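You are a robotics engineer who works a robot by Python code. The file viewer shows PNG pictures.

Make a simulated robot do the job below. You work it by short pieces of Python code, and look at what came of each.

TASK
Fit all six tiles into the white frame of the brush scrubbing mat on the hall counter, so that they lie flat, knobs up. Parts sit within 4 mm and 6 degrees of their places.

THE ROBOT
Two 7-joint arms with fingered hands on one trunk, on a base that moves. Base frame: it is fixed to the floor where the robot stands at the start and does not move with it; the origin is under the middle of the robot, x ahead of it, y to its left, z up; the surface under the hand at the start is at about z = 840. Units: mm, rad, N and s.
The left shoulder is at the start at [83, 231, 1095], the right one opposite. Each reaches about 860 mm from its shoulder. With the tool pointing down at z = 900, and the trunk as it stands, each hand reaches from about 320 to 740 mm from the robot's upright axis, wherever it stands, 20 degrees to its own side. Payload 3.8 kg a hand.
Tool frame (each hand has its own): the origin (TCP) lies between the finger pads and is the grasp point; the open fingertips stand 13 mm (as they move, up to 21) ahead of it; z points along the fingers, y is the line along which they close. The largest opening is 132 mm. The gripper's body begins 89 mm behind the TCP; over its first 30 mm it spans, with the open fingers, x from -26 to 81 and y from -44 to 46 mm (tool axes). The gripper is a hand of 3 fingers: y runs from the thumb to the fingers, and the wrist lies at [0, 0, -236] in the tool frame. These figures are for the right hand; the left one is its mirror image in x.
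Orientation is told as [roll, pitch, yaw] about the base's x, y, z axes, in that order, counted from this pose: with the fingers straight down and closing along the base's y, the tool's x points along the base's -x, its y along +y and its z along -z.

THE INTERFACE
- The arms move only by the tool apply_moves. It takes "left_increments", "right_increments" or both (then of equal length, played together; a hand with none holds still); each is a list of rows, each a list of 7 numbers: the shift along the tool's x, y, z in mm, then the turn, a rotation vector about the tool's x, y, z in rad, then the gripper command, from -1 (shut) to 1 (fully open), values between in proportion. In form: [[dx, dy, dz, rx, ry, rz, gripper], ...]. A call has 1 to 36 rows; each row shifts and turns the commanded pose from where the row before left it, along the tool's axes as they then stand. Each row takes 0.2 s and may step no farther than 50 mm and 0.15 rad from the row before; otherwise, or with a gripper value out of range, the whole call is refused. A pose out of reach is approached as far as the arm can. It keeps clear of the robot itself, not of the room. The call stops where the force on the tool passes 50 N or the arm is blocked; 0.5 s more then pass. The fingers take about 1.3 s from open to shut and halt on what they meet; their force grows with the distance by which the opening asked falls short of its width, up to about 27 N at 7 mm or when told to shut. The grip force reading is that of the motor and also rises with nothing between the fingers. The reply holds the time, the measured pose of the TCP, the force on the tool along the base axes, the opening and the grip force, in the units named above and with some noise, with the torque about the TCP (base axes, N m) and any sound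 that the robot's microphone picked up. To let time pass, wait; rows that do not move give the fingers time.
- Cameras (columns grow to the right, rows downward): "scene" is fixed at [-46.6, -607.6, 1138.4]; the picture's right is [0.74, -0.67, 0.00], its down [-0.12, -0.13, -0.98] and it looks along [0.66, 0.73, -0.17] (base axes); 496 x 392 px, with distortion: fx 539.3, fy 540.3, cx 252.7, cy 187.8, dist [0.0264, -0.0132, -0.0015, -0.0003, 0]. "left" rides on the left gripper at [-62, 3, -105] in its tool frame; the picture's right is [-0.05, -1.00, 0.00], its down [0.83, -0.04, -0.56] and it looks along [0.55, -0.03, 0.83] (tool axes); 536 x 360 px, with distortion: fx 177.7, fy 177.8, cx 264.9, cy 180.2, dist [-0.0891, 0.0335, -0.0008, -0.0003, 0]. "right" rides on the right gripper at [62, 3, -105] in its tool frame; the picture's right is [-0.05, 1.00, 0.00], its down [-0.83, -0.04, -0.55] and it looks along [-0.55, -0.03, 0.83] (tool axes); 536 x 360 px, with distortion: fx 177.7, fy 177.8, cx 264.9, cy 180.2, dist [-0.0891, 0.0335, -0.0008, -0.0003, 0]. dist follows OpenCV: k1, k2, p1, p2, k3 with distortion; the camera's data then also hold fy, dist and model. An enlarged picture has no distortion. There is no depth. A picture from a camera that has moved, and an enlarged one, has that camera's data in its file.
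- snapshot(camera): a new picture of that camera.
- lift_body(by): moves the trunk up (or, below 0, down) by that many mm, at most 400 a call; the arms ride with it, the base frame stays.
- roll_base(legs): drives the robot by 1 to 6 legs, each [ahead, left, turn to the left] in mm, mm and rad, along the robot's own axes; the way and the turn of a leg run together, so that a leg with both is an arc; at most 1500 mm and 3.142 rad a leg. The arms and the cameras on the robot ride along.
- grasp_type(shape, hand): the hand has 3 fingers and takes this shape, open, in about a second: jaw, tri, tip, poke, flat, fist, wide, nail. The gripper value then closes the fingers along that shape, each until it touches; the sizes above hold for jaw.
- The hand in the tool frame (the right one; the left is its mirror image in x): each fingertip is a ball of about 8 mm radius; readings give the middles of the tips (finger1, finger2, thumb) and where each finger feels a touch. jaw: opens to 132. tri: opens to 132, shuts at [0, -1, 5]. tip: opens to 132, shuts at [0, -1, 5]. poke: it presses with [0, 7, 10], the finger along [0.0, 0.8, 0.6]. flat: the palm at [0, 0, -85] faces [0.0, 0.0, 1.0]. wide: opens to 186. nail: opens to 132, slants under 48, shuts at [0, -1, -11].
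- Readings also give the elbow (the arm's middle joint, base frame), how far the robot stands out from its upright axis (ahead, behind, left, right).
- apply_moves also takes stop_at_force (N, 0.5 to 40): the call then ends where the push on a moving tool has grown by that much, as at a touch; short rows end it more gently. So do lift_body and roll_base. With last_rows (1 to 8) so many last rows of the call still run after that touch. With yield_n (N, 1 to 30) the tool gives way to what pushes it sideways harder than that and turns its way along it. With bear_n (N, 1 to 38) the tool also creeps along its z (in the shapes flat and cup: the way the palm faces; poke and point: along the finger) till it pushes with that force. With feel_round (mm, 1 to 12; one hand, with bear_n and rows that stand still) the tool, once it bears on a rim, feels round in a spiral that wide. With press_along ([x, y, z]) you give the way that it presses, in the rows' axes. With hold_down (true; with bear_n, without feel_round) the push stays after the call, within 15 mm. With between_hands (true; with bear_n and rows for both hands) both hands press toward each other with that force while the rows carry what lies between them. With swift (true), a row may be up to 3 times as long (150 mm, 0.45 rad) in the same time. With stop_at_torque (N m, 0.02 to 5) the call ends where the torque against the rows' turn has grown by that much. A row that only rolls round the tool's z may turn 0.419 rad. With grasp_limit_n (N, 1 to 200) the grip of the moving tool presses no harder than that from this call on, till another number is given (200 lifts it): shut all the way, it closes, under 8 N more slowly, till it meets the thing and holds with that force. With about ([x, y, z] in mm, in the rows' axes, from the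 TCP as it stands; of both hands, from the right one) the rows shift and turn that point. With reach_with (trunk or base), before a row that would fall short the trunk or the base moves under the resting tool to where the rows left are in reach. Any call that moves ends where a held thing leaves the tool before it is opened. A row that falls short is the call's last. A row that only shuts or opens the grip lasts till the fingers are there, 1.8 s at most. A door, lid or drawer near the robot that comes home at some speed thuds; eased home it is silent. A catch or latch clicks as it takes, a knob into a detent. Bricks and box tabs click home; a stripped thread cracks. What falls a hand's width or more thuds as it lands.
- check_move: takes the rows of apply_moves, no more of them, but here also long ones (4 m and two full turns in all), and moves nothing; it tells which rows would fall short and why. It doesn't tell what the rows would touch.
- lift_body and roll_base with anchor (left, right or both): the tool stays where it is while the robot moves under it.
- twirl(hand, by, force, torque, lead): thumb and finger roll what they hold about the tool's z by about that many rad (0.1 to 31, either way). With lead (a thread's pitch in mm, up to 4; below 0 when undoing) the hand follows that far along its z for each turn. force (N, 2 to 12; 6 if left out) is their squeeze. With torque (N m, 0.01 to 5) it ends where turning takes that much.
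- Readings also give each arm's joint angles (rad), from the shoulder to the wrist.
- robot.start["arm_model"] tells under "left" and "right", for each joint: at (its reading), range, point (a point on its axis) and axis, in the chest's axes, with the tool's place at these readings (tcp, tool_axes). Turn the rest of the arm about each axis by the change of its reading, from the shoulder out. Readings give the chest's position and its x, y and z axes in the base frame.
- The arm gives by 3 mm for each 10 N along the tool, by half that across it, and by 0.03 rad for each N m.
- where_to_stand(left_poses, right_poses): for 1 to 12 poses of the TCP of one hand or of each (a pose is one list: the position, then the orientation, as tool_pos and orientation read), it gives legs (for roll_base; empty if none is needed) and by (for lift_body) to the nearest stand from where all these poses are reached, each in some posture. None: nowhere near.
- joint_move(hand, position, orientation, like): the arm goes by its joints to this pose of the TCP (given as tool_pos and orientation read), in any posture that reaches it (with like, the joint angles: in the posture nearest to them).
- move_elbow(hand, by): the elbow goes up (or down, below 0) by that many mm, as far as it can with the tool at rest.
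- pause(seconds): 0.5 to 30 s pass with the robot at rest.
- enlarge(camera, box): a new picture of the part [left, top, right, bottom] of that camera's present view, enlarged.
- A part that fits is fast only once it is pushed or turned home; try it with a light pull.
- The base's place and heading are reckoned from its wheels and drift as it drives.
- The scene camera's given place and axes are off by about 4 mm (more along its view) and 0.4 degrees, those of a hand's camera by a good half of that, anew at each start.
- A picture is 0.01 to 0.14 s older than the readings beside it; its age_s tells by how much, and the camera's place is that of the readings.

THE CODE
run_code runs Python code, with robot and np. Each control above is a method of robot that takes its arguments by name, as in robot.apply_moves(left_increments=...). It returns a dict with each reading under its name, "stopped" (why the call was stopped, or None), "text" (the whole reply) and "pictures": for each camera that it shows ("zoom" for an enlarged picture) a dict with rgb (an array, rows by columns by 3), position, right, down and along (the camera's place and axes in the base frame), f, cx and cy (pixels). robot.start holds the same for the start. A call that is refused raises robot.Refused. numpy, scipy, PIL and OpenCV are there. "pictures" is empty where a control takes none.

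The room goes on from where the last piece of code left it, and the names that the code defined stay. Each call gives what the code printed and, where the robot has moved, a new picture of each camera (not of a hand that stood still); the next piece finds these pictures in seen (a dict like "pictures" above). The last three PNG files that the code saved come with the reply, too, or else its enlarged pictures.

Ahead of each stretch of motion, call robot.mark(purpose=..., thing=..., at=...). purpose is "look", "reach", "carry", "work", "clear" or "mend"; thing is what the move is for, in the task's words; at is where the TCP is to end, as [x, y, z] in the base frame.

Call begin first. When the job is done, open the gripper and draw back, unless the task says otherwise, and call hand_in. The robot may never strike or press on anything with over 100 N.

Request:
begin()

```text
The code runs in /workdir/runs/start0.
t: 0.0
left_tool_pos: [442.8, 210.1, 1134.9]
left_orientation: [0.0, 0.0, -0.002]
left_wrist_force: [-0.1, 0.4, -0.3]
left_wrist_torque: [0.03, 0.0, -0.05]
left_width: 132.2
left_finger_force: 0.1
left_shape: jaw
left_fingertips: [[-12.3, 73.9, 5.2], [11.9, 73.7, 5.1], [-0.2, -74.6, 3.4]]
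left_joint angles: [2.765, -0.284, 1.684, 1.703, -2.075, -2.011, 0.599]
left_elbow: [271.1, 6.6, 1229.0]
right_tool_pos: [523.3, -131.0, 1048.5]
right_orientation: [-0.001, -0.002, 0.0]
right_wrist_force: [-0.2, -1.2, 0.2]
right_wrist_torque: [-0.01, 0.02, -0.02]
right_width: 132.0
right_finger_force: 0.1
right_shape: jaw
right_fingertips: [[11.7, 74.2, 4.9], [-12.4, 73.9, 5.2], [-0.1, -74.6, 4.2]]
right_joint angles: [2.082, 0.946, -0.932, 1.52, -1.398, 2.011, 2.683]
right_elbow: [381.4, -360.2, 1151.5]
trunk travel left (down, up): [-375.0, 107.0]
robot x, y, heading: [1.6, -0.1, -0.002]
stands out: [572.0, 280.0, 313.0, 433.0]
chest position: [40.9, -0.0, 1074.4]
chest axes: [[0.8929, 0.0, -0.4503], [0.0, 1.0, 0.0], [0.4503, 0.0, 0.8929]]
at 0 s; pictures: scene, right, left
```

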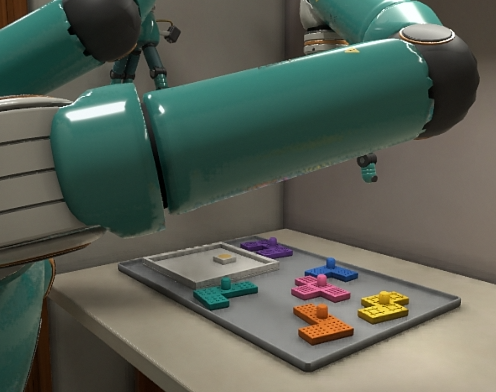

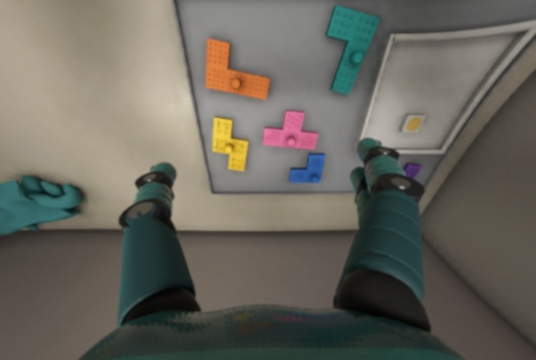

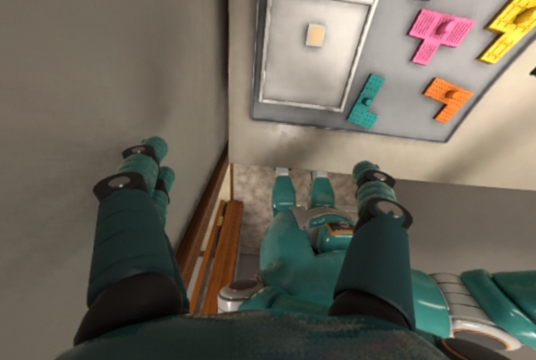

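```python
import numpy as np, cv2
from PIL import Image
print(robot.start.keys())
for k,p in robot.start['pictures'].items():
    print(k,{a:(b if a!='rgb' else b.shape) for a,b in p.items()})
print(robot.start['arm_model'])
z1=robot.enlarge(camera='scene',box=[110,220,300,340])
z2=robot.enlarge(camera='scene',box=[270,240,470,370])
z3=robot.enlarge(camera='right',box=[180,0,400,200])
print({a:(b if a!='rgb' else b.shape) for a,b in z1['pictures']['zoom'].items()})
```

```text
dict_keys(['stopped', 'text', 't', 'left_tool_pos', 'left_orientation', 'left_wrist_force', 'left_wrist_torque', 'left_width', 'left_finger_force', 'left_shape', 'left_fingertips', 'left_joint angles', 'left_elbow', 'right_tool_pos', 'right_orientation', 'right_wrist_force', 'right_wrist_torque', 'right_width', 'right_finger_force', 'right_shape', 'right_fingertips', 'right_joint angles', 'right_elbow', 'trunk travel left (down, up)', 'robot x, y, heading', 'stands out', 'chest position', 'chest axes', 'pictures', 'arm_model'])
scene {'position': array([ -46.6, -607.6, 1138.4]), 'right': array([ 0.7425, -0.6699,  0.    ]), 'down': array([-0.1154, -0.1279, -0.985 ]), 'along': array([ 0.6599,  0.7314, -0.1723]), 'f': 539.3, 'cx': 252.7, 'cy': 187.8, 'fy': 540.3, 'dist': array([ 0.0264, -0.0132, -0.0015, -0.0003,  0.    ]), 'model': 'radial', 'age_s': 0.039, 'rgb': (392, 496, 3)}
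right {'position': array([ 461.8, -127.8, 1152.1]), 'right': array([ 0.0504,  0.9988, -0.0013]), 'down': array([ 0.8293, -0.041 ,  0.5573]), 'along': array([ 0.5565, -0.0292, -0.8303]), 'f': 177.7, 'cx': 264.9, 'cy': 180.2, 'fy': 177.8, 'dist': array([-0.0891,  0.0335, -0.0008, -0.0003,  0.    ]), 'model': 'radial', 'age_s': 0.029, 'rgb': (360, 536, 3)}
left {'position': array([ 502.4,  212.8, 1239.8]), 'right': array([ 0.0515, -0.9987, -0.    ]), 'down': array([-0.8298, -0.0428,  0.5565]), 'along': array([-0.5558, -0.0286, -0.8308]), 'f': 177.7, 'cx': 264.9, 'cy': 180.2, 'fy': 177.8, 'dist': array([-0.0891,  0.0335, -0.0008, -0.0003,  0.    ]), 'model': 'radial', 'age_s': 0.041, 'rgb': (360, 536, 3)}
{'left': {'at': [2.7639, -0.28397, 1.68424, 1.70257, -2.07502, -2.0101, 0.59847], 'range': [[-1.15192, 2.96706], [-0.40143, 2.56563], [-2.56563, 2.56563], [0.03491, 2.51327], [-2.86234, 2.86234], [-2.00713, 2.00713], [-3.00197, 3.00197]], 'point': [[20.0, 173.9, 0.0], [27.5, 231.3, 37.6], [57.3, 158.2, 93.5], [135.8, 6.9, 244.4], [171.2, 58.5, 322.1], [224.6, 209.8, 445.4], [249.4, 209.8, 396.3]], 'axis': [[0.0, -0.9553, -0.2955], [-0.9295, -0.109, 0.3524], [-0.3077, 0.7559, -0.5779], [-0.9005, -0.0352, 0.4334], [-0.2641, -0.7475, -0.6095], [0.7375, -0.5638, 0.3718], [-0.4502, -0.0002, 0.8929]], 'slides': [False, False, False, False, False, False, False], 'tcp': [331.0, 209.8, 234.4], 'tool_axes': [[-0.8929, 0.0004, -0.4502], [0.0003, 1.0, 0.0003], [0.4502, 0.0002, -0.8929]]}, 'right': {'at': [2.082, 0.94667, -0.9327, 1.52036, -1.39766, 2.00992, 2.68275], 'range': [[-1.15192, 2.96706], [-0.40143, 2.56563], [-2.56563, 2.56563], [0.03491, 2.51327], [-2.86234, 2.86234], [-2.00713, 2.00713], [-3.00197, 3.00197]], 'point': [[20.0, -173.9, 0.0], [37.8, -233.9, 29.0], [105.1, -278.5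, 82.3], [266.1, -357.6, 222.4], [302.2, -295.2, 291.3], [335.8, -130.9, 404.6], [360.6, -130.9, 355.6]], 'axis': [[0.0, -0.9553, 0.2955], [0.4892, -0.2577, -0.8332], [0.6961, -0.4603, 0.551], [-0.706, -0.299, 0.642], [0.1657, 0.8116, 0.5602], [-0.8, 0.4428, -0.405], [0.4516, -0.0002, -0.8922]], 'slides': [False, False, False, False, False, False, False], 'tcp': [442.5, -130.9, 193.8], 'tool_axes': [[-0.8922, -0.0001, -0.4516], [0.0, 1.0, -0.0002], [0.4516, -0.0002, -0.8922]]}}
{'position': array([ -46.6, -607.6, 1138.4]), 'right': array([ 0.7425, -0.6699,  0.    ]), 'down': array([-0.1154, -0.1279, -0.985 ]), 'along': array([ 0.6599,  0.7314, -0.1723]), 'f': 1410.3, 'cx': 372.3, 'cy': -46.6, 'age_s': 0.039, 'rgb': (388, 496, 3)}
at 0 s; pictures: 002_zoom.png, 003_zoom.png, 004_zoom.png
```

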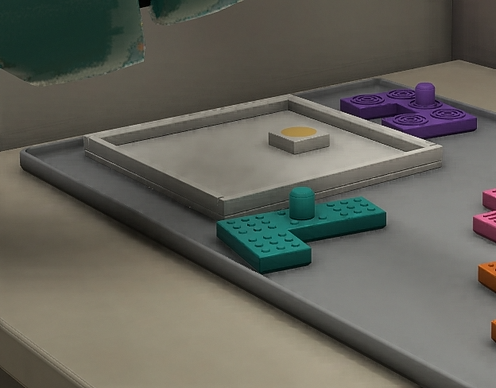

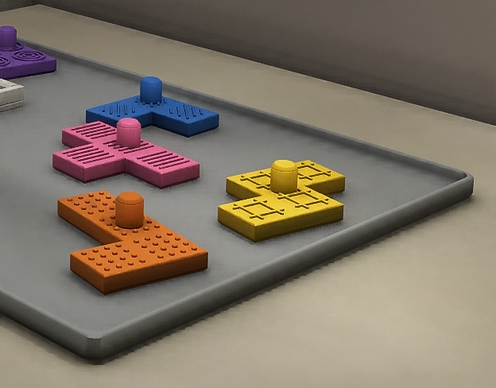

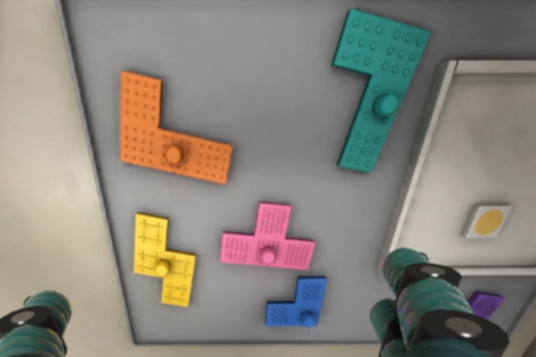

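```python
def proj(p,P):
    P=np.atleast_2d(P).astype(float); d=P-p['position']
    z=d@p['along']; x=d@p['right']/z; y=d@p['down']/z
    if 'dist' in p and p['dist'] is not None:
        k1,k2,p1,p2,k3=p['dist']; r2=x*x+y*y; k=1+k1*r2+k2*r2*r2+k3*r2**3
        x,y=x*k+2*p1*x*y+p2*(r2+2*x*x), y*k+p1*(r2+2*y*y)+2*p2*x*y
    return np.stack([p['f']*x+p['cx'],p.get('fy',p['f'])*y+p['cy']],1),z
def ray(p,uv):
    uv=np.atleast_2d(uv).astype(float)
    K=np.array([[p['f'],0,p['cx']],[0,p.get('fy',p['f']),p['cy']],[0,0,1]])
    if 'dist' in p and p['dist'] is not None:
        n=cv2.undistortPointsIter(uv[:,None],K,np.array(p['dist']),None,None,(3,100,1e-9))[:,0]
    else: n=(uv-[p['cx'],p['cy']])/p['f']
    d=n[:,:1]*p['right']+n[:,1:]*p['down']+p['along']
    return d/np.linalg.norm(d,axis=1)[:,None]
def hit(p,uv,z):
    d=ray(p,uv); t=(z-p['position'][2])/d[:,2]
    return p['position']+d*t[:,None]
def tri(obs):
    A=np.zeros((3,3));b=np.zeros(3)
    for p,uv in obs:
        d=ray(p,uv)[0];M=np.eye(3)-np.outer(d,d);A+=M;b+=M@p['position']
    X=np.linalg.solve(A,b)
    return X,[float(np.linalg.norm(np.cross(ray(p,uv)[0],X-p['position']))) for p,uv in obs]
def ortho(p,z,x0,x1,y0,y1,s=2):
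    # image: up=+x, left=+y
    xs=x1-(np.arange(int((x1-x0)*s))+.5)/s; ys=y1-(np.arange(int((y1-y0)*s))+.5)/s
    X,Y=np.meshgrid(xs,ys,indexing='ij')
    uv,zz=proj(p,np.stack([X.ravel(),Y.ravel(),np.full(X.size,z)],1))
    uv[zz<=0]=-100
    m=uv.reshape(X.shape+(2,)).astype(np.float32)
    return cv2.remap(np.ascontiguousarray(p['rgb']),m[...,0],m[...,1],cv2.INTER_CUBIC)
def grid(im,x0,x1,y0,y1,s=2,step=50):
    im=im.copy()
    for x in range(int(np.ceil(x0/step)*step),int(x1)+1,step):
        r=int((x1-x)*s); cv2.line(im,(0,r),(12,r),(255,0,0),1); cv2.putText(im,str(x),(14,r+4),0,.4,(255,0,0),1)
    for y in range(int(np.ceil(y0/step)*step),int(y1)+1,step):
        c=int((y1-y)*s); cv2.line(im,(c,0),(c,12),(255,0,0),1); cv2.putText(im,str(y),(c-10,24),0,.4,(255,0,0),1)
    return im
def save(im,n): Image.fromarray(im).save(n)
def zoom(cam,box): return robot.enlarge(camera=cam,box=box)['pictures']['zoom']
S0=robot.start['pictures']
zl=zoom('left',[240,0,536,160]); zr=zoom('right',[190,0,536,200]); zs=zoom('scene',[110,220,470,380])
B=(330,760,-230,330)
for n,p in (('l',zl),('r',zr),('s',zs)):
    save(grid(ortho(p,855,*B),*B),f'o_{n}.png')
```

```text
at 0 s; pictures: o_l.png, o_r.png, o_s.png
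```

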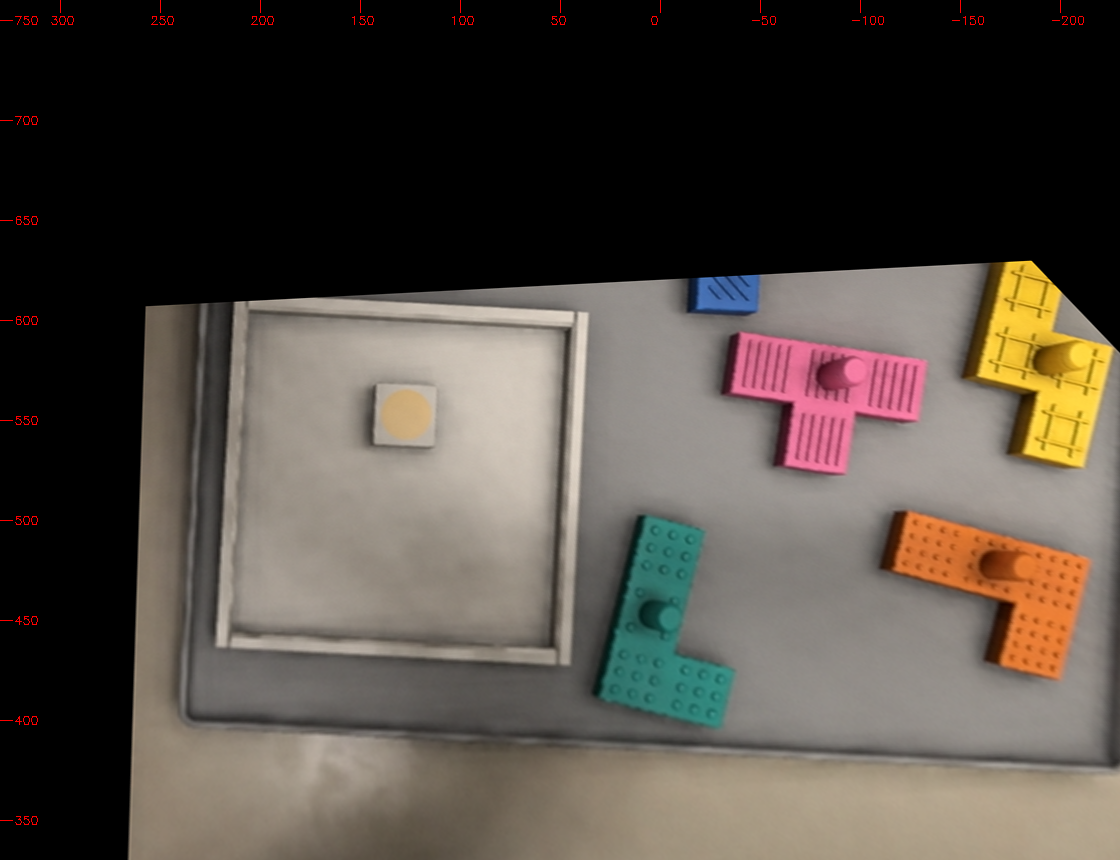

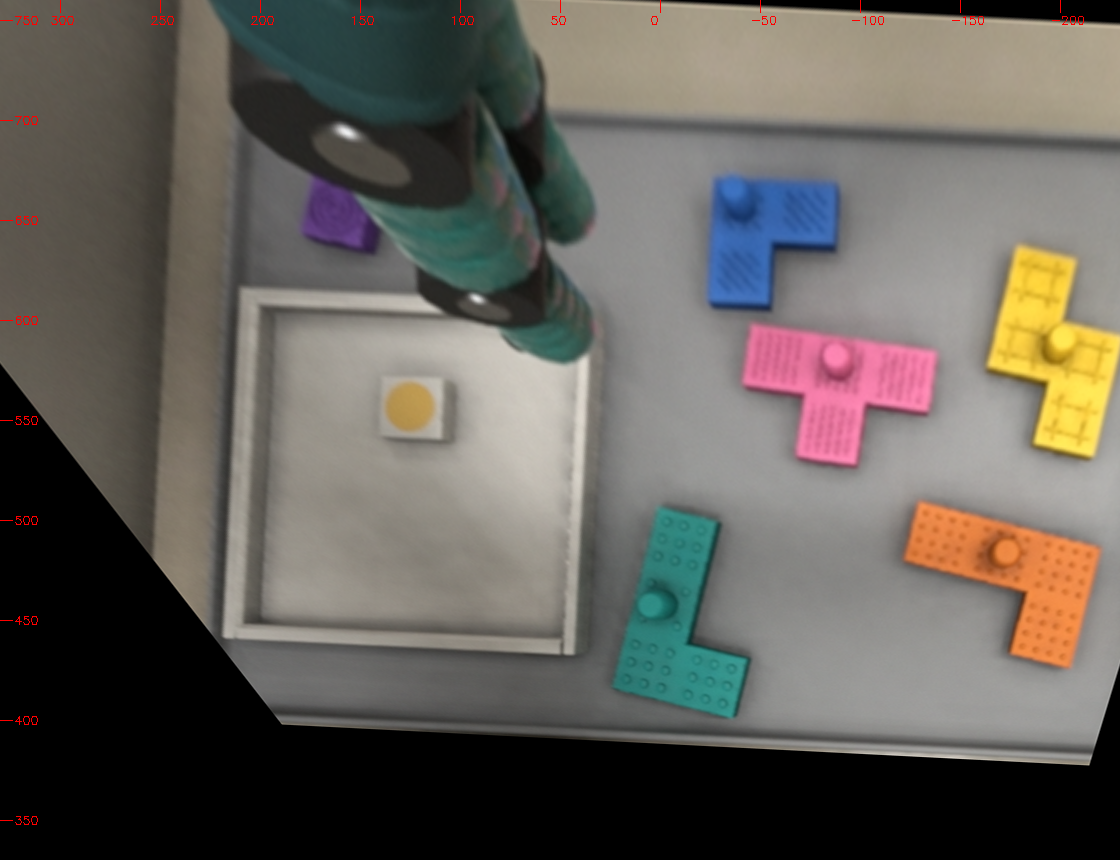

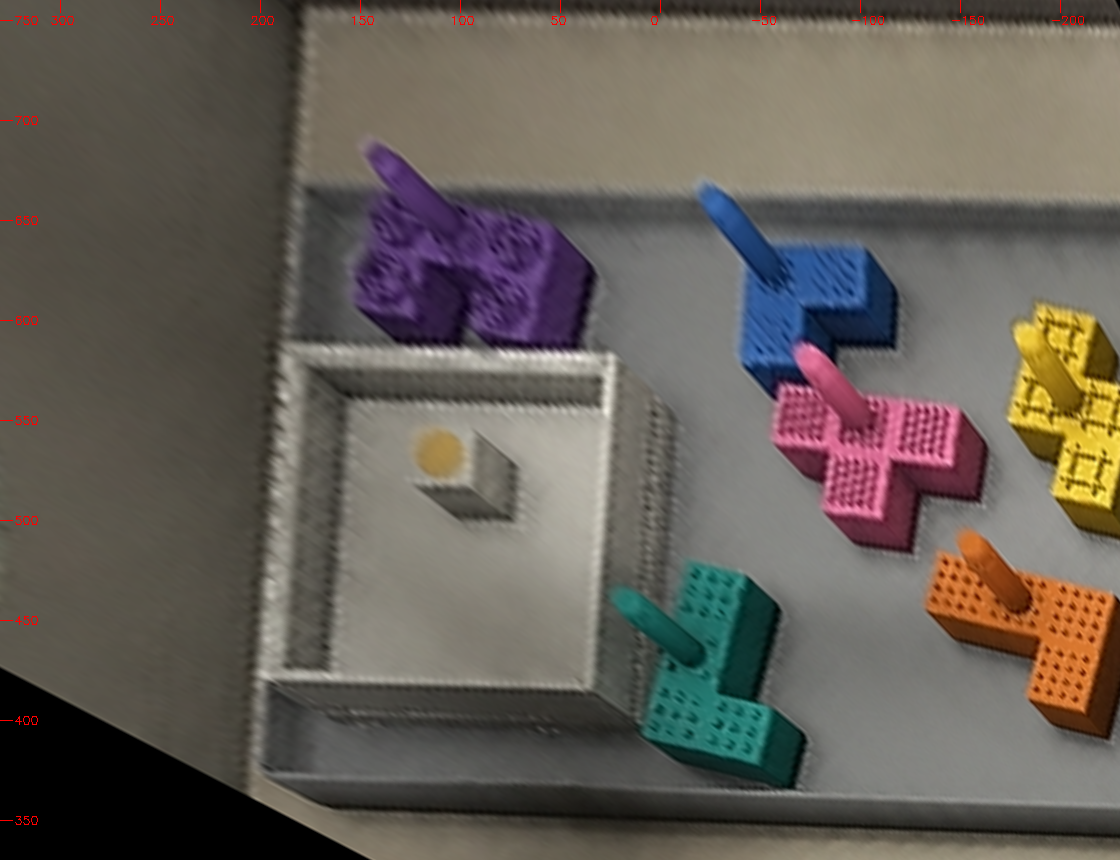

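```python
for n in ('left','right','scene'):
    im=S0[n]['rgb']; save(cv2.resize(im,None,fx=2.2,fy=2.2,interpolation=cv2.INTER_CUBIC),f'full_{n}.png')
```

```text
at 0 s; pictures: full_left.png, full_right.png, full_scene.png
```

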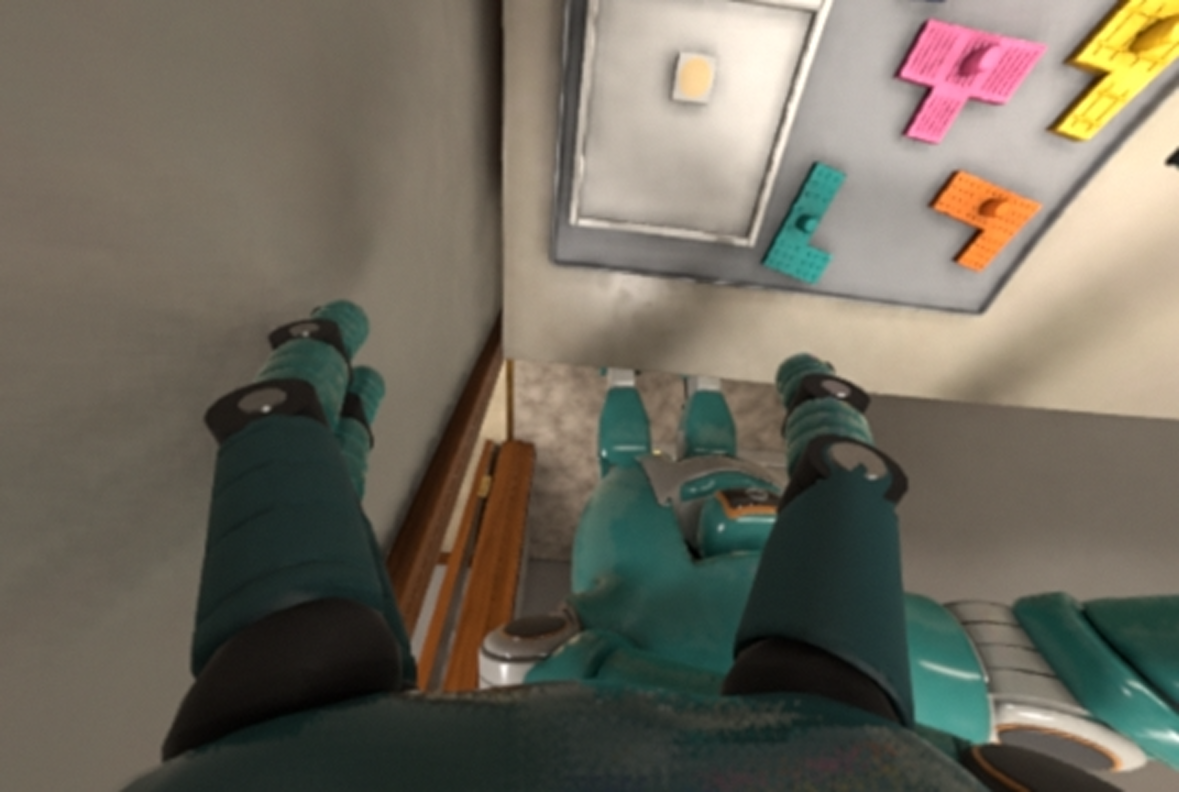

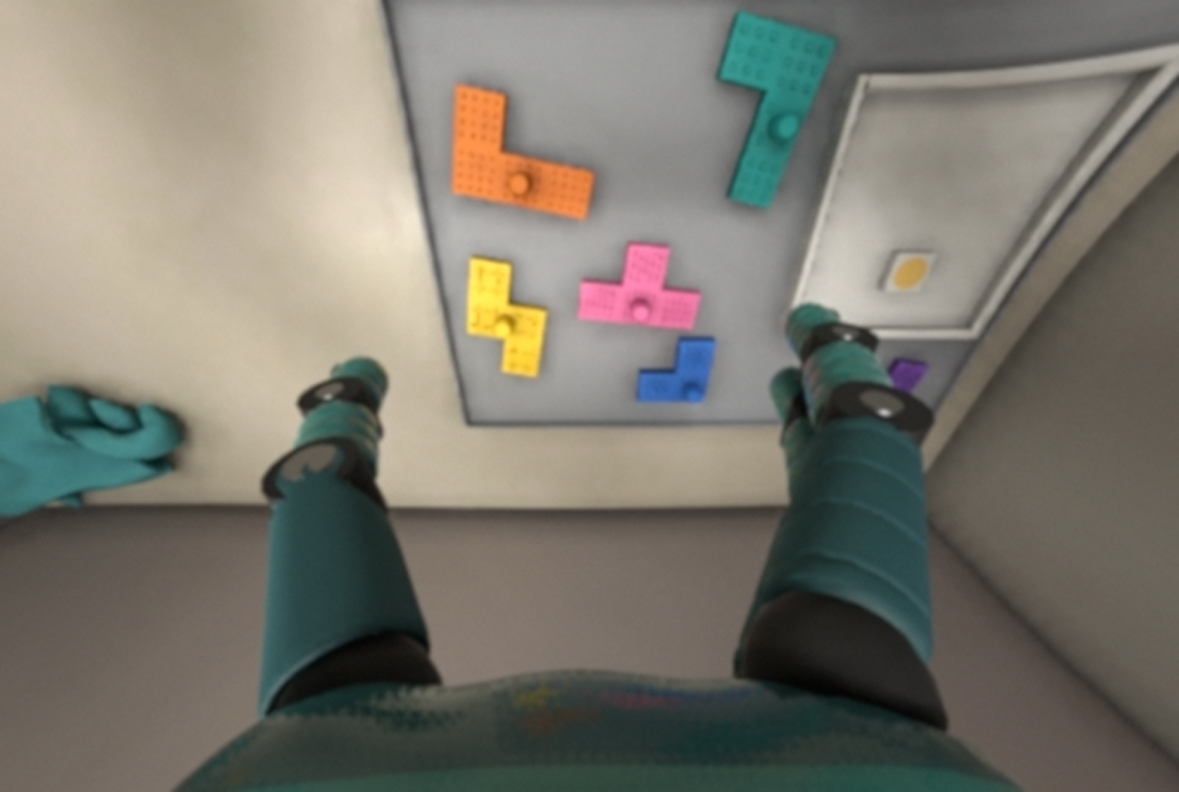

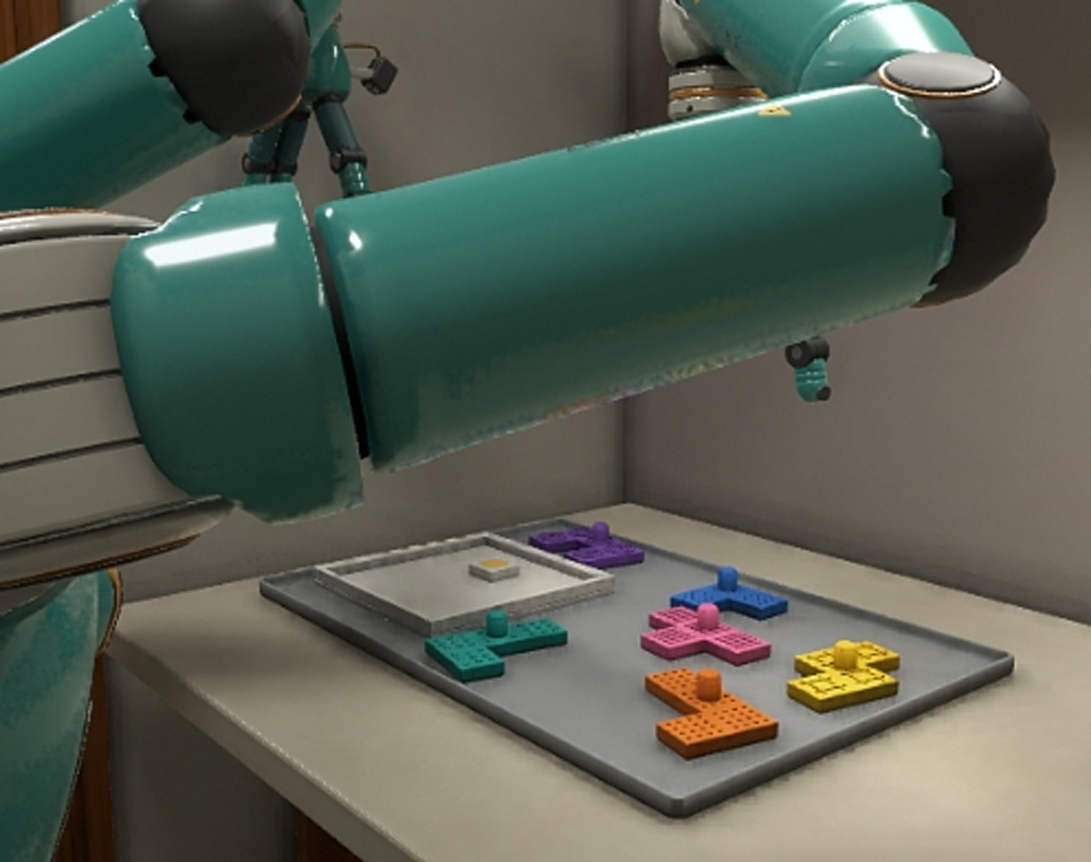

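```python
def zoom_at(cam,p,P,half):
    P=np.array(P,float)
    C=np.array([P+[a*half,b*half,c] for a in(-1,1) for b in(-1,1) for c in(-10,20)])
    uv,_=proj(p,C); H,W=p['rgb'].shape[:2]
    l,t=np.maximum(uv.min(0),0); r,b=np.minimum(uv.max(0),[W,H])
    if r-l<12 or b-t<12: return None
    return zoom(cam,[int(l),int(t),int(np.ceil(r)),int(np.ceil(b))])
rough={'teal':(455,-8),'orange':(475,-172),'pink':(568,-87),'yellow':(587,-200),'blue':(643,-55),'purple':(665,130)}
Z0={}
for n,(x,y) in rough.items():
    for cam in ('scene','left','right'):
        if cam=='left' and n in('blue','purple'): continue
        Z0[n,cam]=zoom_at(cam,S0[cam],(x,y,850),62)
for cam in ('scene','left','right'):
    Z0['frame',cam]=zoom_at(cam,S0[cam],(522,127,850),100)
def sheet(ims,cols=3):
    H=max(i.shape[0] for i in ims);W=max(i.shape[1] for i in ims)
    rows=(len(ims)+cols-1)//cols; out=np.zeros((rows*H,cols*W,3),np.uint8)
    for k,i in enumerate(ims): out[(k//cols)*H:(k//cols)*H+i.shape[0],(k%cols)*W:(k%cols)*W+i.shape[1]]=i
    return out
for cam in ('scene','left','right'):
    save(sheet([v['rgb'] for k,v in Z0.items() if k[1]==cam and v is not None]),f'sh_{cam}.png')
    print(cam,[(k[0],v['f'],v['rgb'].shape) for k,v in Z0.items() if k[1]==cam and v is not None])
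```

```text
scene [('teal', 2287.0, (388, 496, 3)), ('orange', 1969.9, (388, 496, 3)), ('pink', 2328.7, (388, 496, 3)), ('yellow', 2099.3, (388, 496, 3)), ('blue', 2503.7, (388, 496, 3)), ('purple', 2941.3, (388, 496, 3)), ('frame', 1673.0, (388, 496, 3))]
left [('teal', 810.3, (357, 536, 3)), ('orange', 737.0, (357, 536, 3)), ('pink', 649.2, (357, 536, 3)), ('yellow', 882.3, (357, 536, 3)), ('frame', 499.4, (357, 536, 3))]
right [('teal', 555.8, (357, 536, 3)), ('orange', 552.2, (357, 536, 3)), ('pink', 777.2, (357, 536, 3)), ('yellow', 834.0, (357, 536, 3)), ('blue', 941.8, (357, 536, 3)), ('purple', 958.0, (357, 536, 3)), ('frame', 363.4, (357, 536, 3))]
at 0 s; pictures: sh_scene.png, sh_left.png, sh_right.png
```

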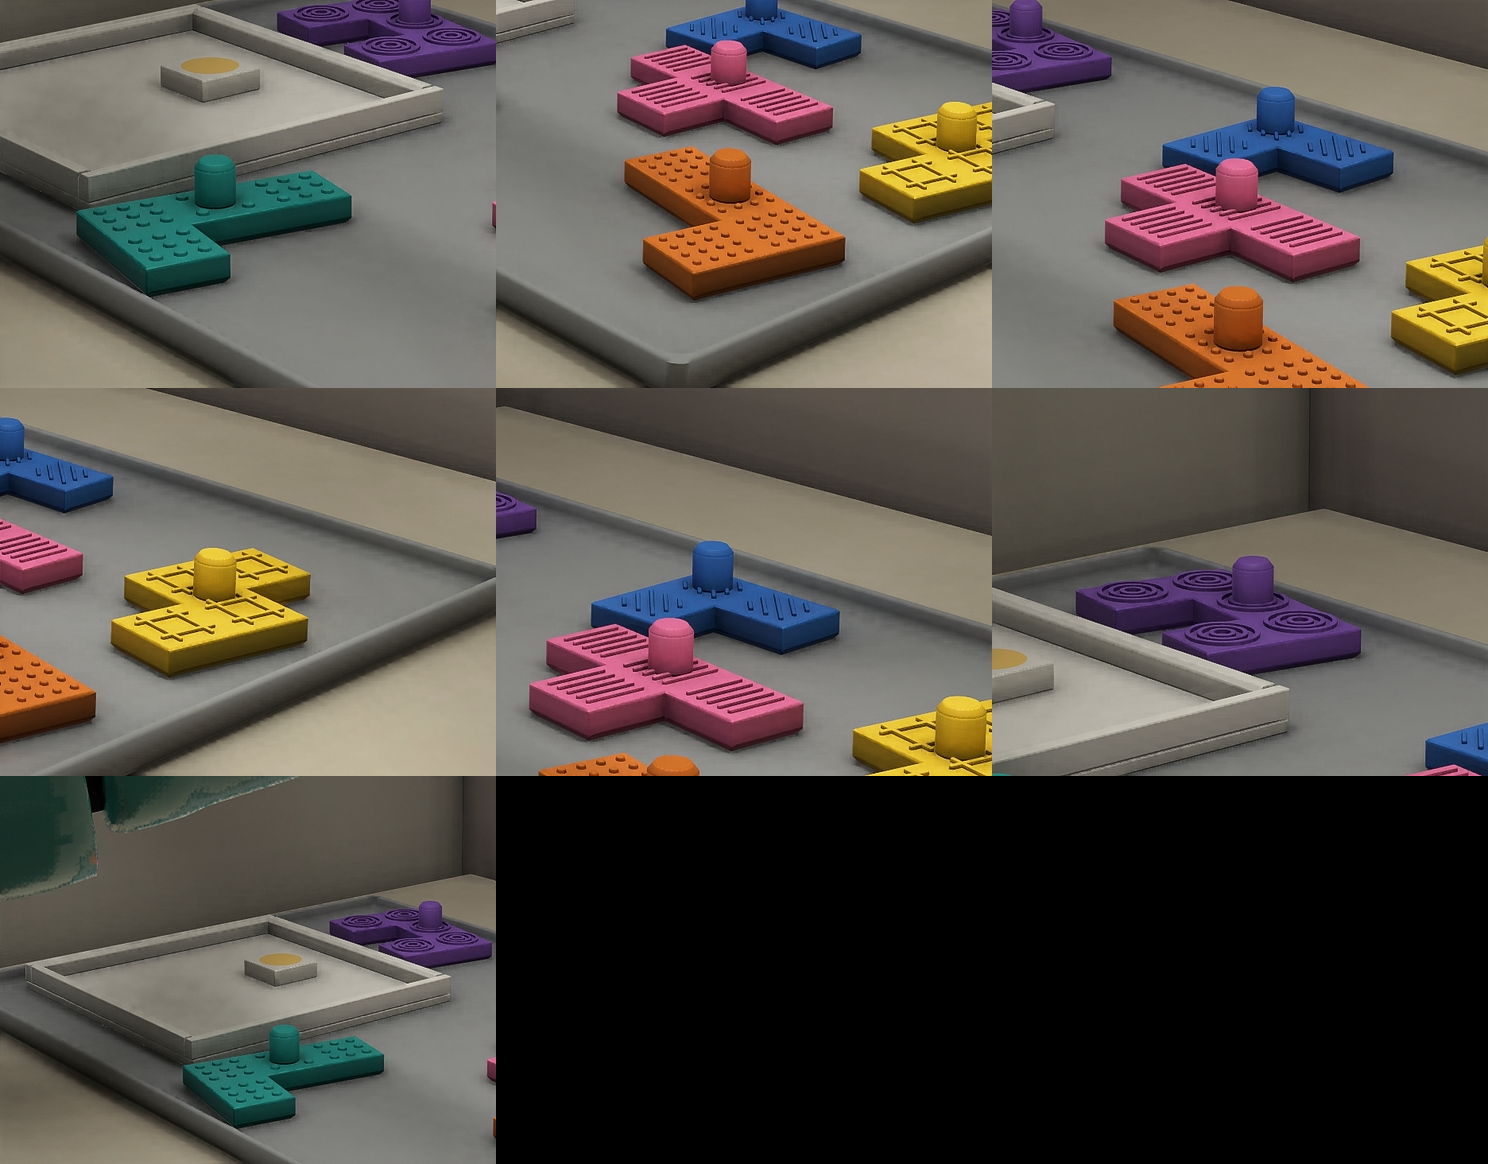

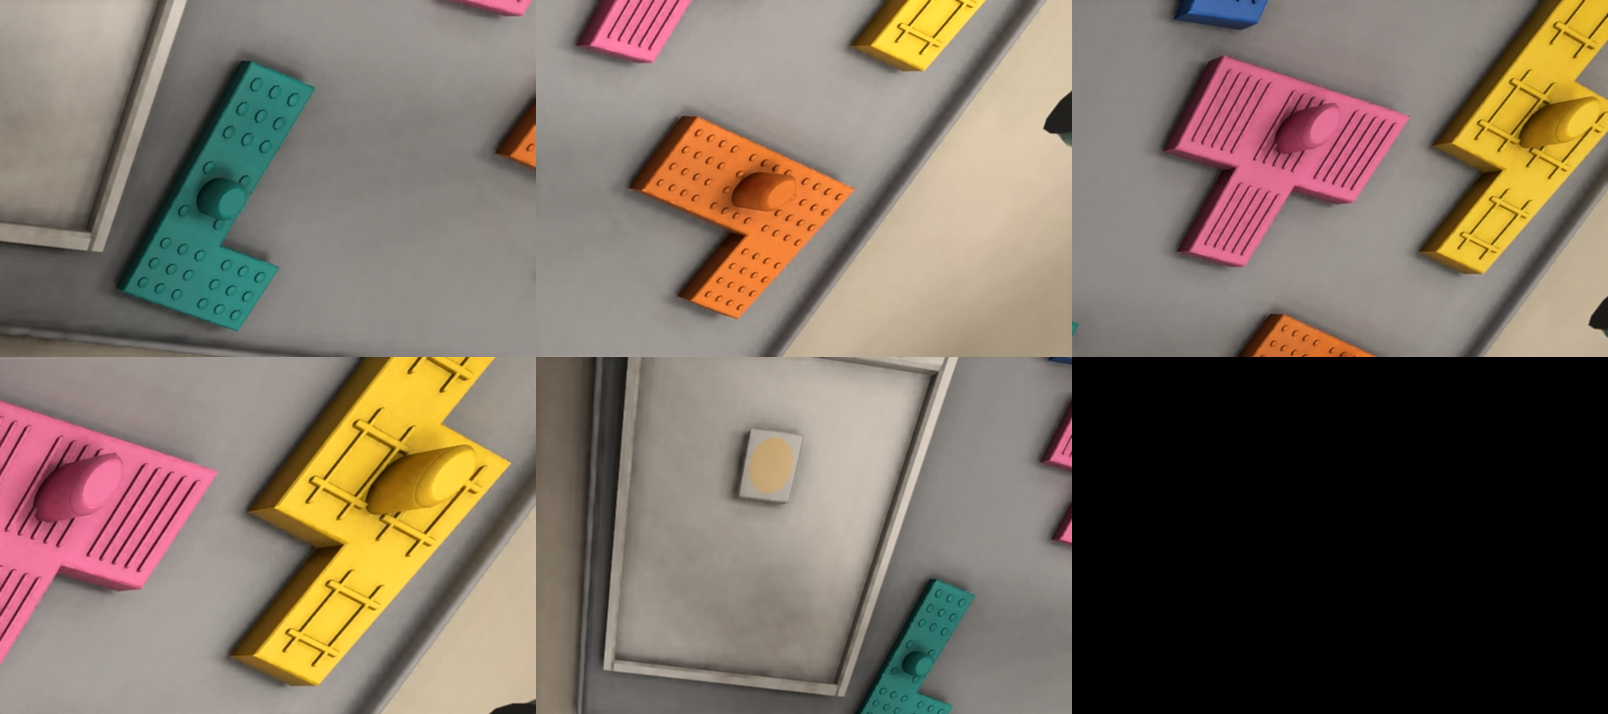

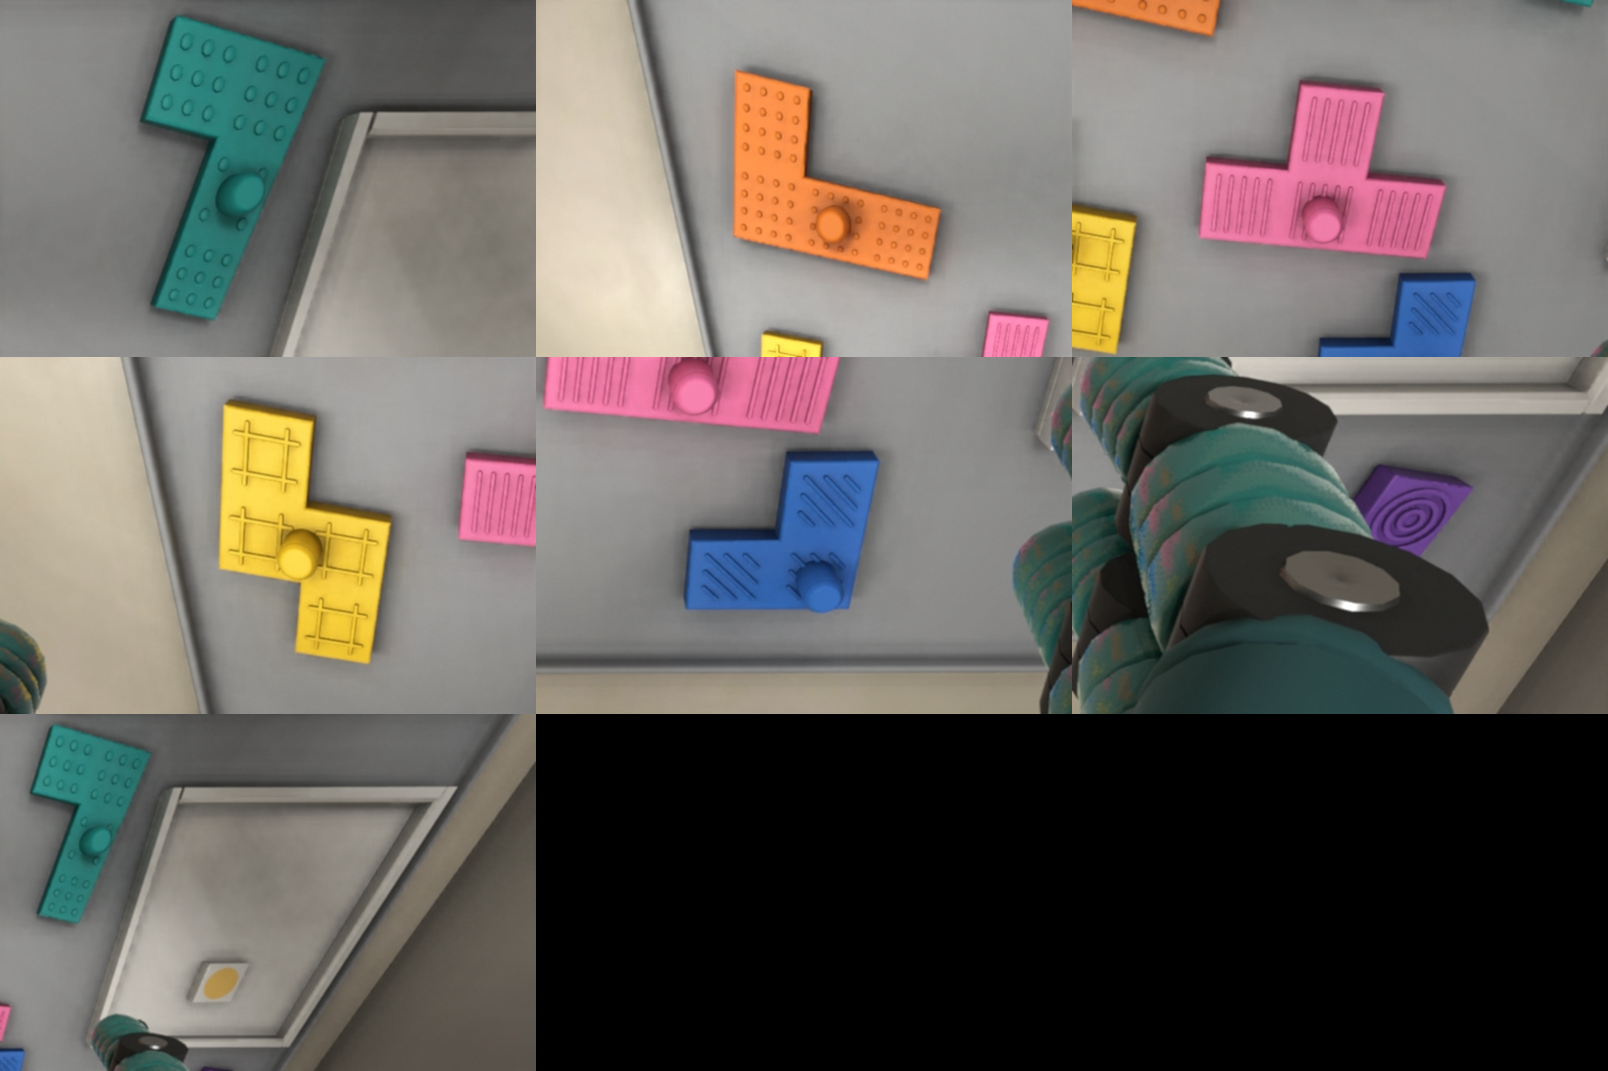

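```python
import itertools
from scipy.optimize import least_squares
from scipy.spatial.transform import Rotation as Rot
from scipy import ndimage as ndi
# cells as (x,y) in cell units relative to the knob, x=ahead, y=left
CELLS={'teal':[(1,0),(0,0),(-1,0),(-1,-1)],
'orange':[(0,1),(0,0),(0,-1),(-1,-1)],
'pink':[(0,1),(0,0),(0,-1),(-1,0)],
'yellow':[(1,.5),(0,.5),(0,-.5),(-1,-.5)],
'blue':[(0,0),(0,-1),(-1,0)],
'purple':[(0,1),(0,0),(0,-1),(-1,1),(-1,-1)]}
def rotc(c,k):
    for _ in range(k%4): c=[(-y,x) for x,y in c]
    return c
free={(i,j) for i in range(-2,3) for j in range(-2,3)}-{(1,0)}
pl={}
for n,c in CELLS.items():
    L=[]
    for k in range(4):
        cc=rotc(c,k)
        for (i,j) in free:
            o=(i-cc[0][0],j-cc[0][1]); s=frozenset((int(round(x+o[0])),int(round(y+o[1]))) for x,y in cc)
            if s<=free and not any(s==q[0] for q in L): L.append((s,k,o))
    pl[n]=L
sols=[]
def rec(names,rem,cur):
    if not names: sols.append(dict(cur)); return
    n=names[0]
    for s,k,o in pl[n]:
        if s<=rem: rec(names[1:],rem-s,cur+[(n,(s,k,o))])
rec(['purple','teal','orange','pink','yellow','blue'],frozenset(free),[])
print(len(sols))
for s in sols:
    print({n:(v[1],v[2]) for n,v in s.items()})
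    for i in range(2,-3,-1):
        print(' '.join(next((n[:2] for n,v in s.items() if (i,j) in v[0]),'##') for j in range(2,-3,-1)))
```

```text
1
{'purple': (2, (0, 0)), 'teal': (3, (2, 1)), 'orange': (3, (-1, -2)), 'pink': (1, (-1, 2)), 'yellow': (1, (-1.5, 0)), 'blue': (3, (2, -2))}
te te te bl bl
te pu ## pu bl
pi pu pu pu or
pi pi ye ye or
pi ye ye or or
at 0 s; pictures: none, as the robot has not moved
```

```python
def outline(cells):
    E=set()
    for x,y in cells:
        c=[(x-.5,y-.5),(x+.5,y-.5),(x+.5,y+.5),(x-.5,y+.5)]
        for a,b in zip(c,c[1:]+c[:1]):
            if (b,a) in E: E.remove((b,a))
            else: E.add((a,b))
    nx=dict(E); s=min(nx); P=[s]
    while nx[P[-1]]!=s: P.append(nx[P[-1]])
    P=np.array(P); V=[];N=[]
    for i in range(len(P)):
        a=P[i]-P[i-1]; b=P[(i+1)%len(P)]-P[i]
        if abs(a[0]*b[1]-a[1]*b[0])>.1:
            V.append(P[i]); N.append(np.array([a[1],-a[0]])+np.array([b[1],-b[0]]))
    return np.array(V),np.array(N)
OUT={n:outline(c) for n,c in CELLS.items()}
HUE={'teal':86,'orange':11,'pink':168,'yellow':24,'blue':108,'purple':137}
def tmask(p,n):
    im=cv2.GaussianBlur(p['rgb'],(0,0),0.7)
    h=cv2.cvtColor(im,cv2.COLOR_RGB2HSV).astype(float)
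    dh=np.abs((h[...,0]-HUE[n]+90)%180-90)
    ch=(im.max(2).astype(float)-im.min(2))
    tol={'orange':7,'yellow':6}.get(n,11)
    m=(dh<tol)&(h[...,1]>(70 if n in('pink',) else 105))&(ch>14)
    m=ndi.binary_opening(m,iterations=1); m=ndi.binary_fill_holes(m)
    return m
def camadj(p,d):
    q=dict(p); R=Rot.from_rotvec(d[3:]).as_matrix()
    q['position']=p['position']+d[:3]
    for k in('right','down','along'): q[k]=R@p[k]
    return q
def Rz(a): return np.array([[np.cos(a),-np.sin(a),0],[np.sin(a),np.cos(a),0],[0,0,1]])
def tile_poly(n,c,g):
    V,N=OUT[n]; return V*c-N*g
def tile_samples(n,G,m=9):
    # local points: origin at knob foot on the top face
    V=tile_poly(n,G['c'],G['g']); t=np.linspace(.12,.88,m)[:,None]
    E=np.concatenate([a+(b-a)*t for a,b in zip(V,np.roll(V,-1,0))])
    top=np.c_[E,np.zeros(len(E))]; bot=np.c_[E,np.full(len(E),-G['h'])]
    ver=np.concatenate([np.c_[V,np.full(len(V),-G['h']*f)] for f in(.3,.6)])
    return np.concatenate([top,ver,bot]),np.r_[np.zeros(len(top)),np.ones(len(ver)),np.full(len(bot),2)]
def render(p,n,G,R,T,ss=1):
    V=tile_poly(n,G['c'],G['g']); H,W=p['rgb'].shape[:2]; m=np.zeros((H,W),np.uint8)
    def f(P): return np.round(proj(p,P@R.T+T)[0]*16).astype(np.int32)
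    a=f(np.c_[V,np.zeros(len(V))]); b=f(np.c_[V,np.full(len(V),-G['h'])])
    cv2.fillPoly(m,[a],1,8,4); cv2.fillPoly(m,[b],1,8,4)
    for i in range(len(V)): cv2.fillPoly(m,[np.array([a[i-1],a[i],b[i],b[i-1]])],1,8,4)
    th=np.linspace(0,6.283,24); k=np.concatenate([np.c_[G['kr']*np.cos(th),G['kr']*np.sin(th),np.full(24,z)] for z in(0,G['kh'])])
    km=np.zeros_like(m); cv2.fillPoly(km,[cv2.convexHull(f(k))],1,8,4)
    return m,km
def draw(p,n,G,R,T,im=None,col=(255,255,255),k=1):
    im=p['rgb'].copy() if im is None else im
    V=tile_poly(n,G['c'],G['g'])
    def f(P): return np.round(((proj(p,P@R.T+T)[0]+.5)*k-.5)*16).astype(np.int32)
    cv2.polylines(im,[f(np.c_[V,np.zeros(len(V))])],True,col,1,cv2.LINE_AA,4)
    cv2.polylines(im,[f(np.c_[V,np.full(len(V),-G['h'])])],True,(0,255,0),1,cv2.LINE_AA,4)
    th=np.linspace(0,6.283,24)
    for z in(0,G['kh']): cv2.polylines(im,[f(np.c_[G['kr']*np.cos(th),G['kr']*np.sin(th),np.full(24,z)])],True,col,1,cv2.LINE_AA,4)
    return im
def sdf(m): return ndi.distance_transform_edt(~m)-ndi.distance_transform_edt(m)+np.where(m,.5,-.5)
# first triangulate a few corners by hand
def T3(n,**uv): return tri([(Z0[n,c],v) for c,v in uv.items()])
print('teal knob',T3('teal',scene=(215,161),left=(229,203),right=(249,192)))
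print('orange knob',T3('orange',scene=(730-496,155),left=(778-536,191),right=(832-536,226)))
print('pink knob',T3('pink',scene=(1236-992,164),left=(1324-1072,121),right=(1322-1072,226)))
print('teal corner',T3('teal',scene=(351,192),left=(314,88),right=(157,306)))
print('orange corner',T3('orange',scene=(845-496,236),left=(853-536,187),right=(734-536,236)))
# room corner
d1=ray(S0['scene'],(626/2.2,300/2.2))[0]; 
for uv in((945/2.2,530/2.2),(1050/2.2,640/2.2),(1170/2.2,757/2.2)):
    d2=ray(S0['right'],uv)[0]
    t=np.linalg.solve(np.c_[d1[:2],-d2[:2]],(S0['right']['position']-S0['scene']['position'])[:2]); print('corner',S0['right']['position']+t[1]*d2)
print('counter',hit(S0['left'],np.array([(503,357),(780,385),(1170,417),(503,10)])/2.2,840))
print('counter',hit(S0['right'],np.array([(400,507),(780,508),(925,470)])/2.2,840))
```

```text
teal knob (array([452.68849065,   1.82923445, 861.89652151]), [3.8489139400801418, 2.9824536481745585, 4.631735045563789])
orange knob (array([ 478.95024671, -169.5123841 ,  863.62309054]), [5.245131326467167, 2.153323414234074, 5.092484477259031])
pink knob (array([574.11152446, -87.77210019, 863.10432452]), [6.473017831247265, 2.2517431224077513, 5.043585039103511])
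teal corner (array([495.59593535, -24.64734127, 847.28426689]), [4.539843528250126, 2.870334657021065, 4.908406944185358])
orange corner (array([ 481.7368211 , -219.55780831,  848.62946903]), [5.216645390249127, 2.0804087255682036, 5.383026818848658])
corner [883.86112185 308.9703747  859.6749506 ]
corner [941.74399602 365.98912209 959.1721825 ]
corner [1188.0350153   608.60329105  977.71704955]
counter [[ 285.01513506  294.10002312  840.        ]
 [ 264.3002853   -43.11993544  840.        ]
 [ 241.04420999 -571.25870998  840.        ]
 [ 587.55483938  278.38166302  840.        ]]
counter [[ 822.92231366 -370.69357296  840.        ]
 [ 848.29971938   95.49303405  840.        ]
 [ 794.81971202  256.50636971  840.        ]]
at 0 s; pictures: none, as the robot has not moved
```

```python
G=dict(c=32.,g=1.,h=10.,kr=8.,kh=18.)
names=list(CELLS)
pose={'teal':[455,-2,-.19],'orange':[484,-170,-.22],'pink':[578,-88,-.14],'yellow':[587,-200,-.22],'blue':[655,-38,-.03],'purple':[690,125,-.17]}
cams=['scene','left','right']
ztop=847.
cd={c:np.zeros(6) for c in cams}
MASK={k:tmask(v,k[0]) for k,v in Z0.items() if k[0] in CELLS and v is not None}
def keep_big(m):
    l,n=ndi.label(m); 
    if n==0: return m
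    s=ndi.sum(m,l,range(1,n+1)); return l==1+np.argmax(s)
MASK={k:keep_big(m) for k,m in MASK.items()}
MASK['purple','right']=tmask(Z0['purple','right'],'purple')
SDF={k:ndi.gaussian_filter(sdf(m),.8) for k,m in MASK.items()}
def knob_pts(p,G,R,T):
    d=R.T@(T-p['position']); a=np.arctan2(d[1],d[0])
    P=[]
    for s in(-1,1):
        for f in(.35,.5,.65): P.append([G['kr']*np.cos(a+s*np.pi/2),G['kr']*np.sin(a+s*np.pi/2),G['kh']*f])
    P.append([(G['kr']-2.5)*np.cos(a),(G['kr']-2.5)*np.sin(a),G['kh']])
    return np.array(P)
def allpts(p,n,G,R,T):
    P,ty=tile_samples(n,G); K=knob_pts(p,G,R,T)
    return np.r_[P,K],np.r_[ty,np.full(len(K),3)]
def select(p,n,G,R,T):
    m,km=render(p,n,G,R,T); u=(m|km)>0; s=sdf(u)
    P,ty=allpts(p,n,G,R,T); uv,_=proj(p,P@R.T+T); H,W=m.shape
    ok=(uv[:,0]>4)&(uv[:,0]<W-5)&(uv[:,1]>4)&(uv[:,1]<H-5)
    v=ndi.map_coordinates(s,[uv[:,1],uv[:,0]],order=1,mode='nearest')
    return ok&((v>-1.3)|((ty==3)&(v>-3)))
def unpack(x):
    G=dict(c=x[0],g=x[1],h=x[2],kr=x[3],kh=x[4]); zt=x[5]
    ps={n:x[6+3*i:9+3*i] for i,n in enumerate(names)}
    cd={c:x[24+6*i:30+6*i] for i,c in enumerate(cams)}
    return G,zt,ps,cd
x=np.r_[32,1,10,8,18,847,np.concatenate([pose[n] for n in names]),np.zeros(18)]
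sig={'scene':np.r_[3,3,3,.005,.005,.005],'left':np.r_[1.5,1.5,1.5,.003,.003,.003],'right':np.r_[1.5,1.5,1.5,.003,.003,.003]}
def res(x,sel,det=False):
    G,zt,ps,cd=unpack(x); r=[];D={}
    for (n,c),s in sel.items():
        p=camadj(Z0[n,c],cd[c]); R=Rz(ps[n][2]);T=np.r_[ps[n][:2],zt]
        P,ty=allpts(p,n,G,R,T); uv,z=proj(p,P[s]@R.T+T)
        v=ndi.map_coordinates(SDF[n,c],[uv[:,1],uv[:,0]],order=1,mode='nearest')*z/p['f']
        r.append(v/.5); D[n,c]=v
    if det: return D
    for c in cams: r.append(cd[c]/sig[c]*.7)
    return np.concatenate(r)
for it,fs in enumerate((10,6,3,2,1,1,1)):
    G,zt,ps,cd=unpack(x)
    sel={k:select(camadj(Z0[k],cd[k[1]]),k[0],G,Rz(ps[k[0]][2]),np.r_[ps[k[0]][:2],zt]) for k in MASK if not(k==('purple','right') and it<3)}
    xs=np.r_[np.ones(6),np.tile([1,1,.02],6),np.tile([1,1,1,.003,.003,.003],3)]
    o=least_squares(res,x,args=(sel,),loss='soft_l1' if it<3 else 'cauchy',f_scale=fs,x_scale=xs,max_nfev=30); x=o.x
G,zt,ps,cd=unpack(x)
np.set_printoptions(precision=3,suppress=True,linewidth=160)
print(G,zt);print(ps);print(cd)
print({k:round(float(np.median(np.abs(v))),2) for k,v in res(x,sel,True).items()})
for c in cams:
    save(sheet([draw(camadj(Z0[n,c],cd[c]),n,G,Rz(ps[n][2]),np.r_[ps[n][:2],zt]) for n in names if (n,c) in MASK]),f'fit_{c}.png')
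```

```text
code6:45: RuntimeWarning: invalid value encountered in cast
  def f(P): return np.round(proj(p,P@R.T+T)[0]*16).astype(np.int32)
{'c': np.float64(-0.0009048024070177408), 'g': np.float64(-0.0008466454235586693), 'h': np.float64(-0.00039980818948668153), 'kr': np.float64(0.00030096365883968985), 'kh': np.float64(0.0001354412633899709)} 1193.2928159505493
{'teal': array([ 411.687, -134.835,   -0.258]), 'orange': array([ 411.687, -134.835,   -0.25 ]), 'pink': array([ 411.687, -134.834,   -0.14 ]), 'yellow': array([ 411.69 , -134.838,   -0.222]), 'blue': array([ 411.685, -134.834,   -0.113]), 'purple': array([ 411.686, -134.833,   -0.236])}
{'scene': array([-0.,  0.,  0.,  0., -0.,  0.]), 'left': array([-0.,  0., -0.,  0., -0., -0.]), 'right': array([-0., -0.,  0.,  0.,  0.,  0.])}
numpy/_core/fromnumeric.py:3860: RuntimeWarning: Mean of empty slice.
  return _methods._mean(a, axis=axis, dtype=dtype,
numpy/_core/_methods.py:144: RuntimeWarning: invalid value encountered in scalar divide
  ret = ret.dtype.type(ret / rcount)
{('teal', 'scene'): nan, ('teal', 'left'): nan, ('teal', 'right'): nan, ('orange', 'scene'): nan, ('orange', 'left'): nan, ('orange', 'right'): nan, ('pink', 'scene'): nan, ('pink', 'left'): nan, ('pink', 'right'): nan, ('yellow', 'scene'): nan, ('yellow', 'left'): nan, ('yellow', 'right'): nan, ('blue', 'scene'): nan, ('blue', 'right'): nan, ('purple', 'scene'): nan, ('purple', 'right'): nan}
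at 0 s; pictures: fit_scene.png, fit_left.png, fit_right.png
```

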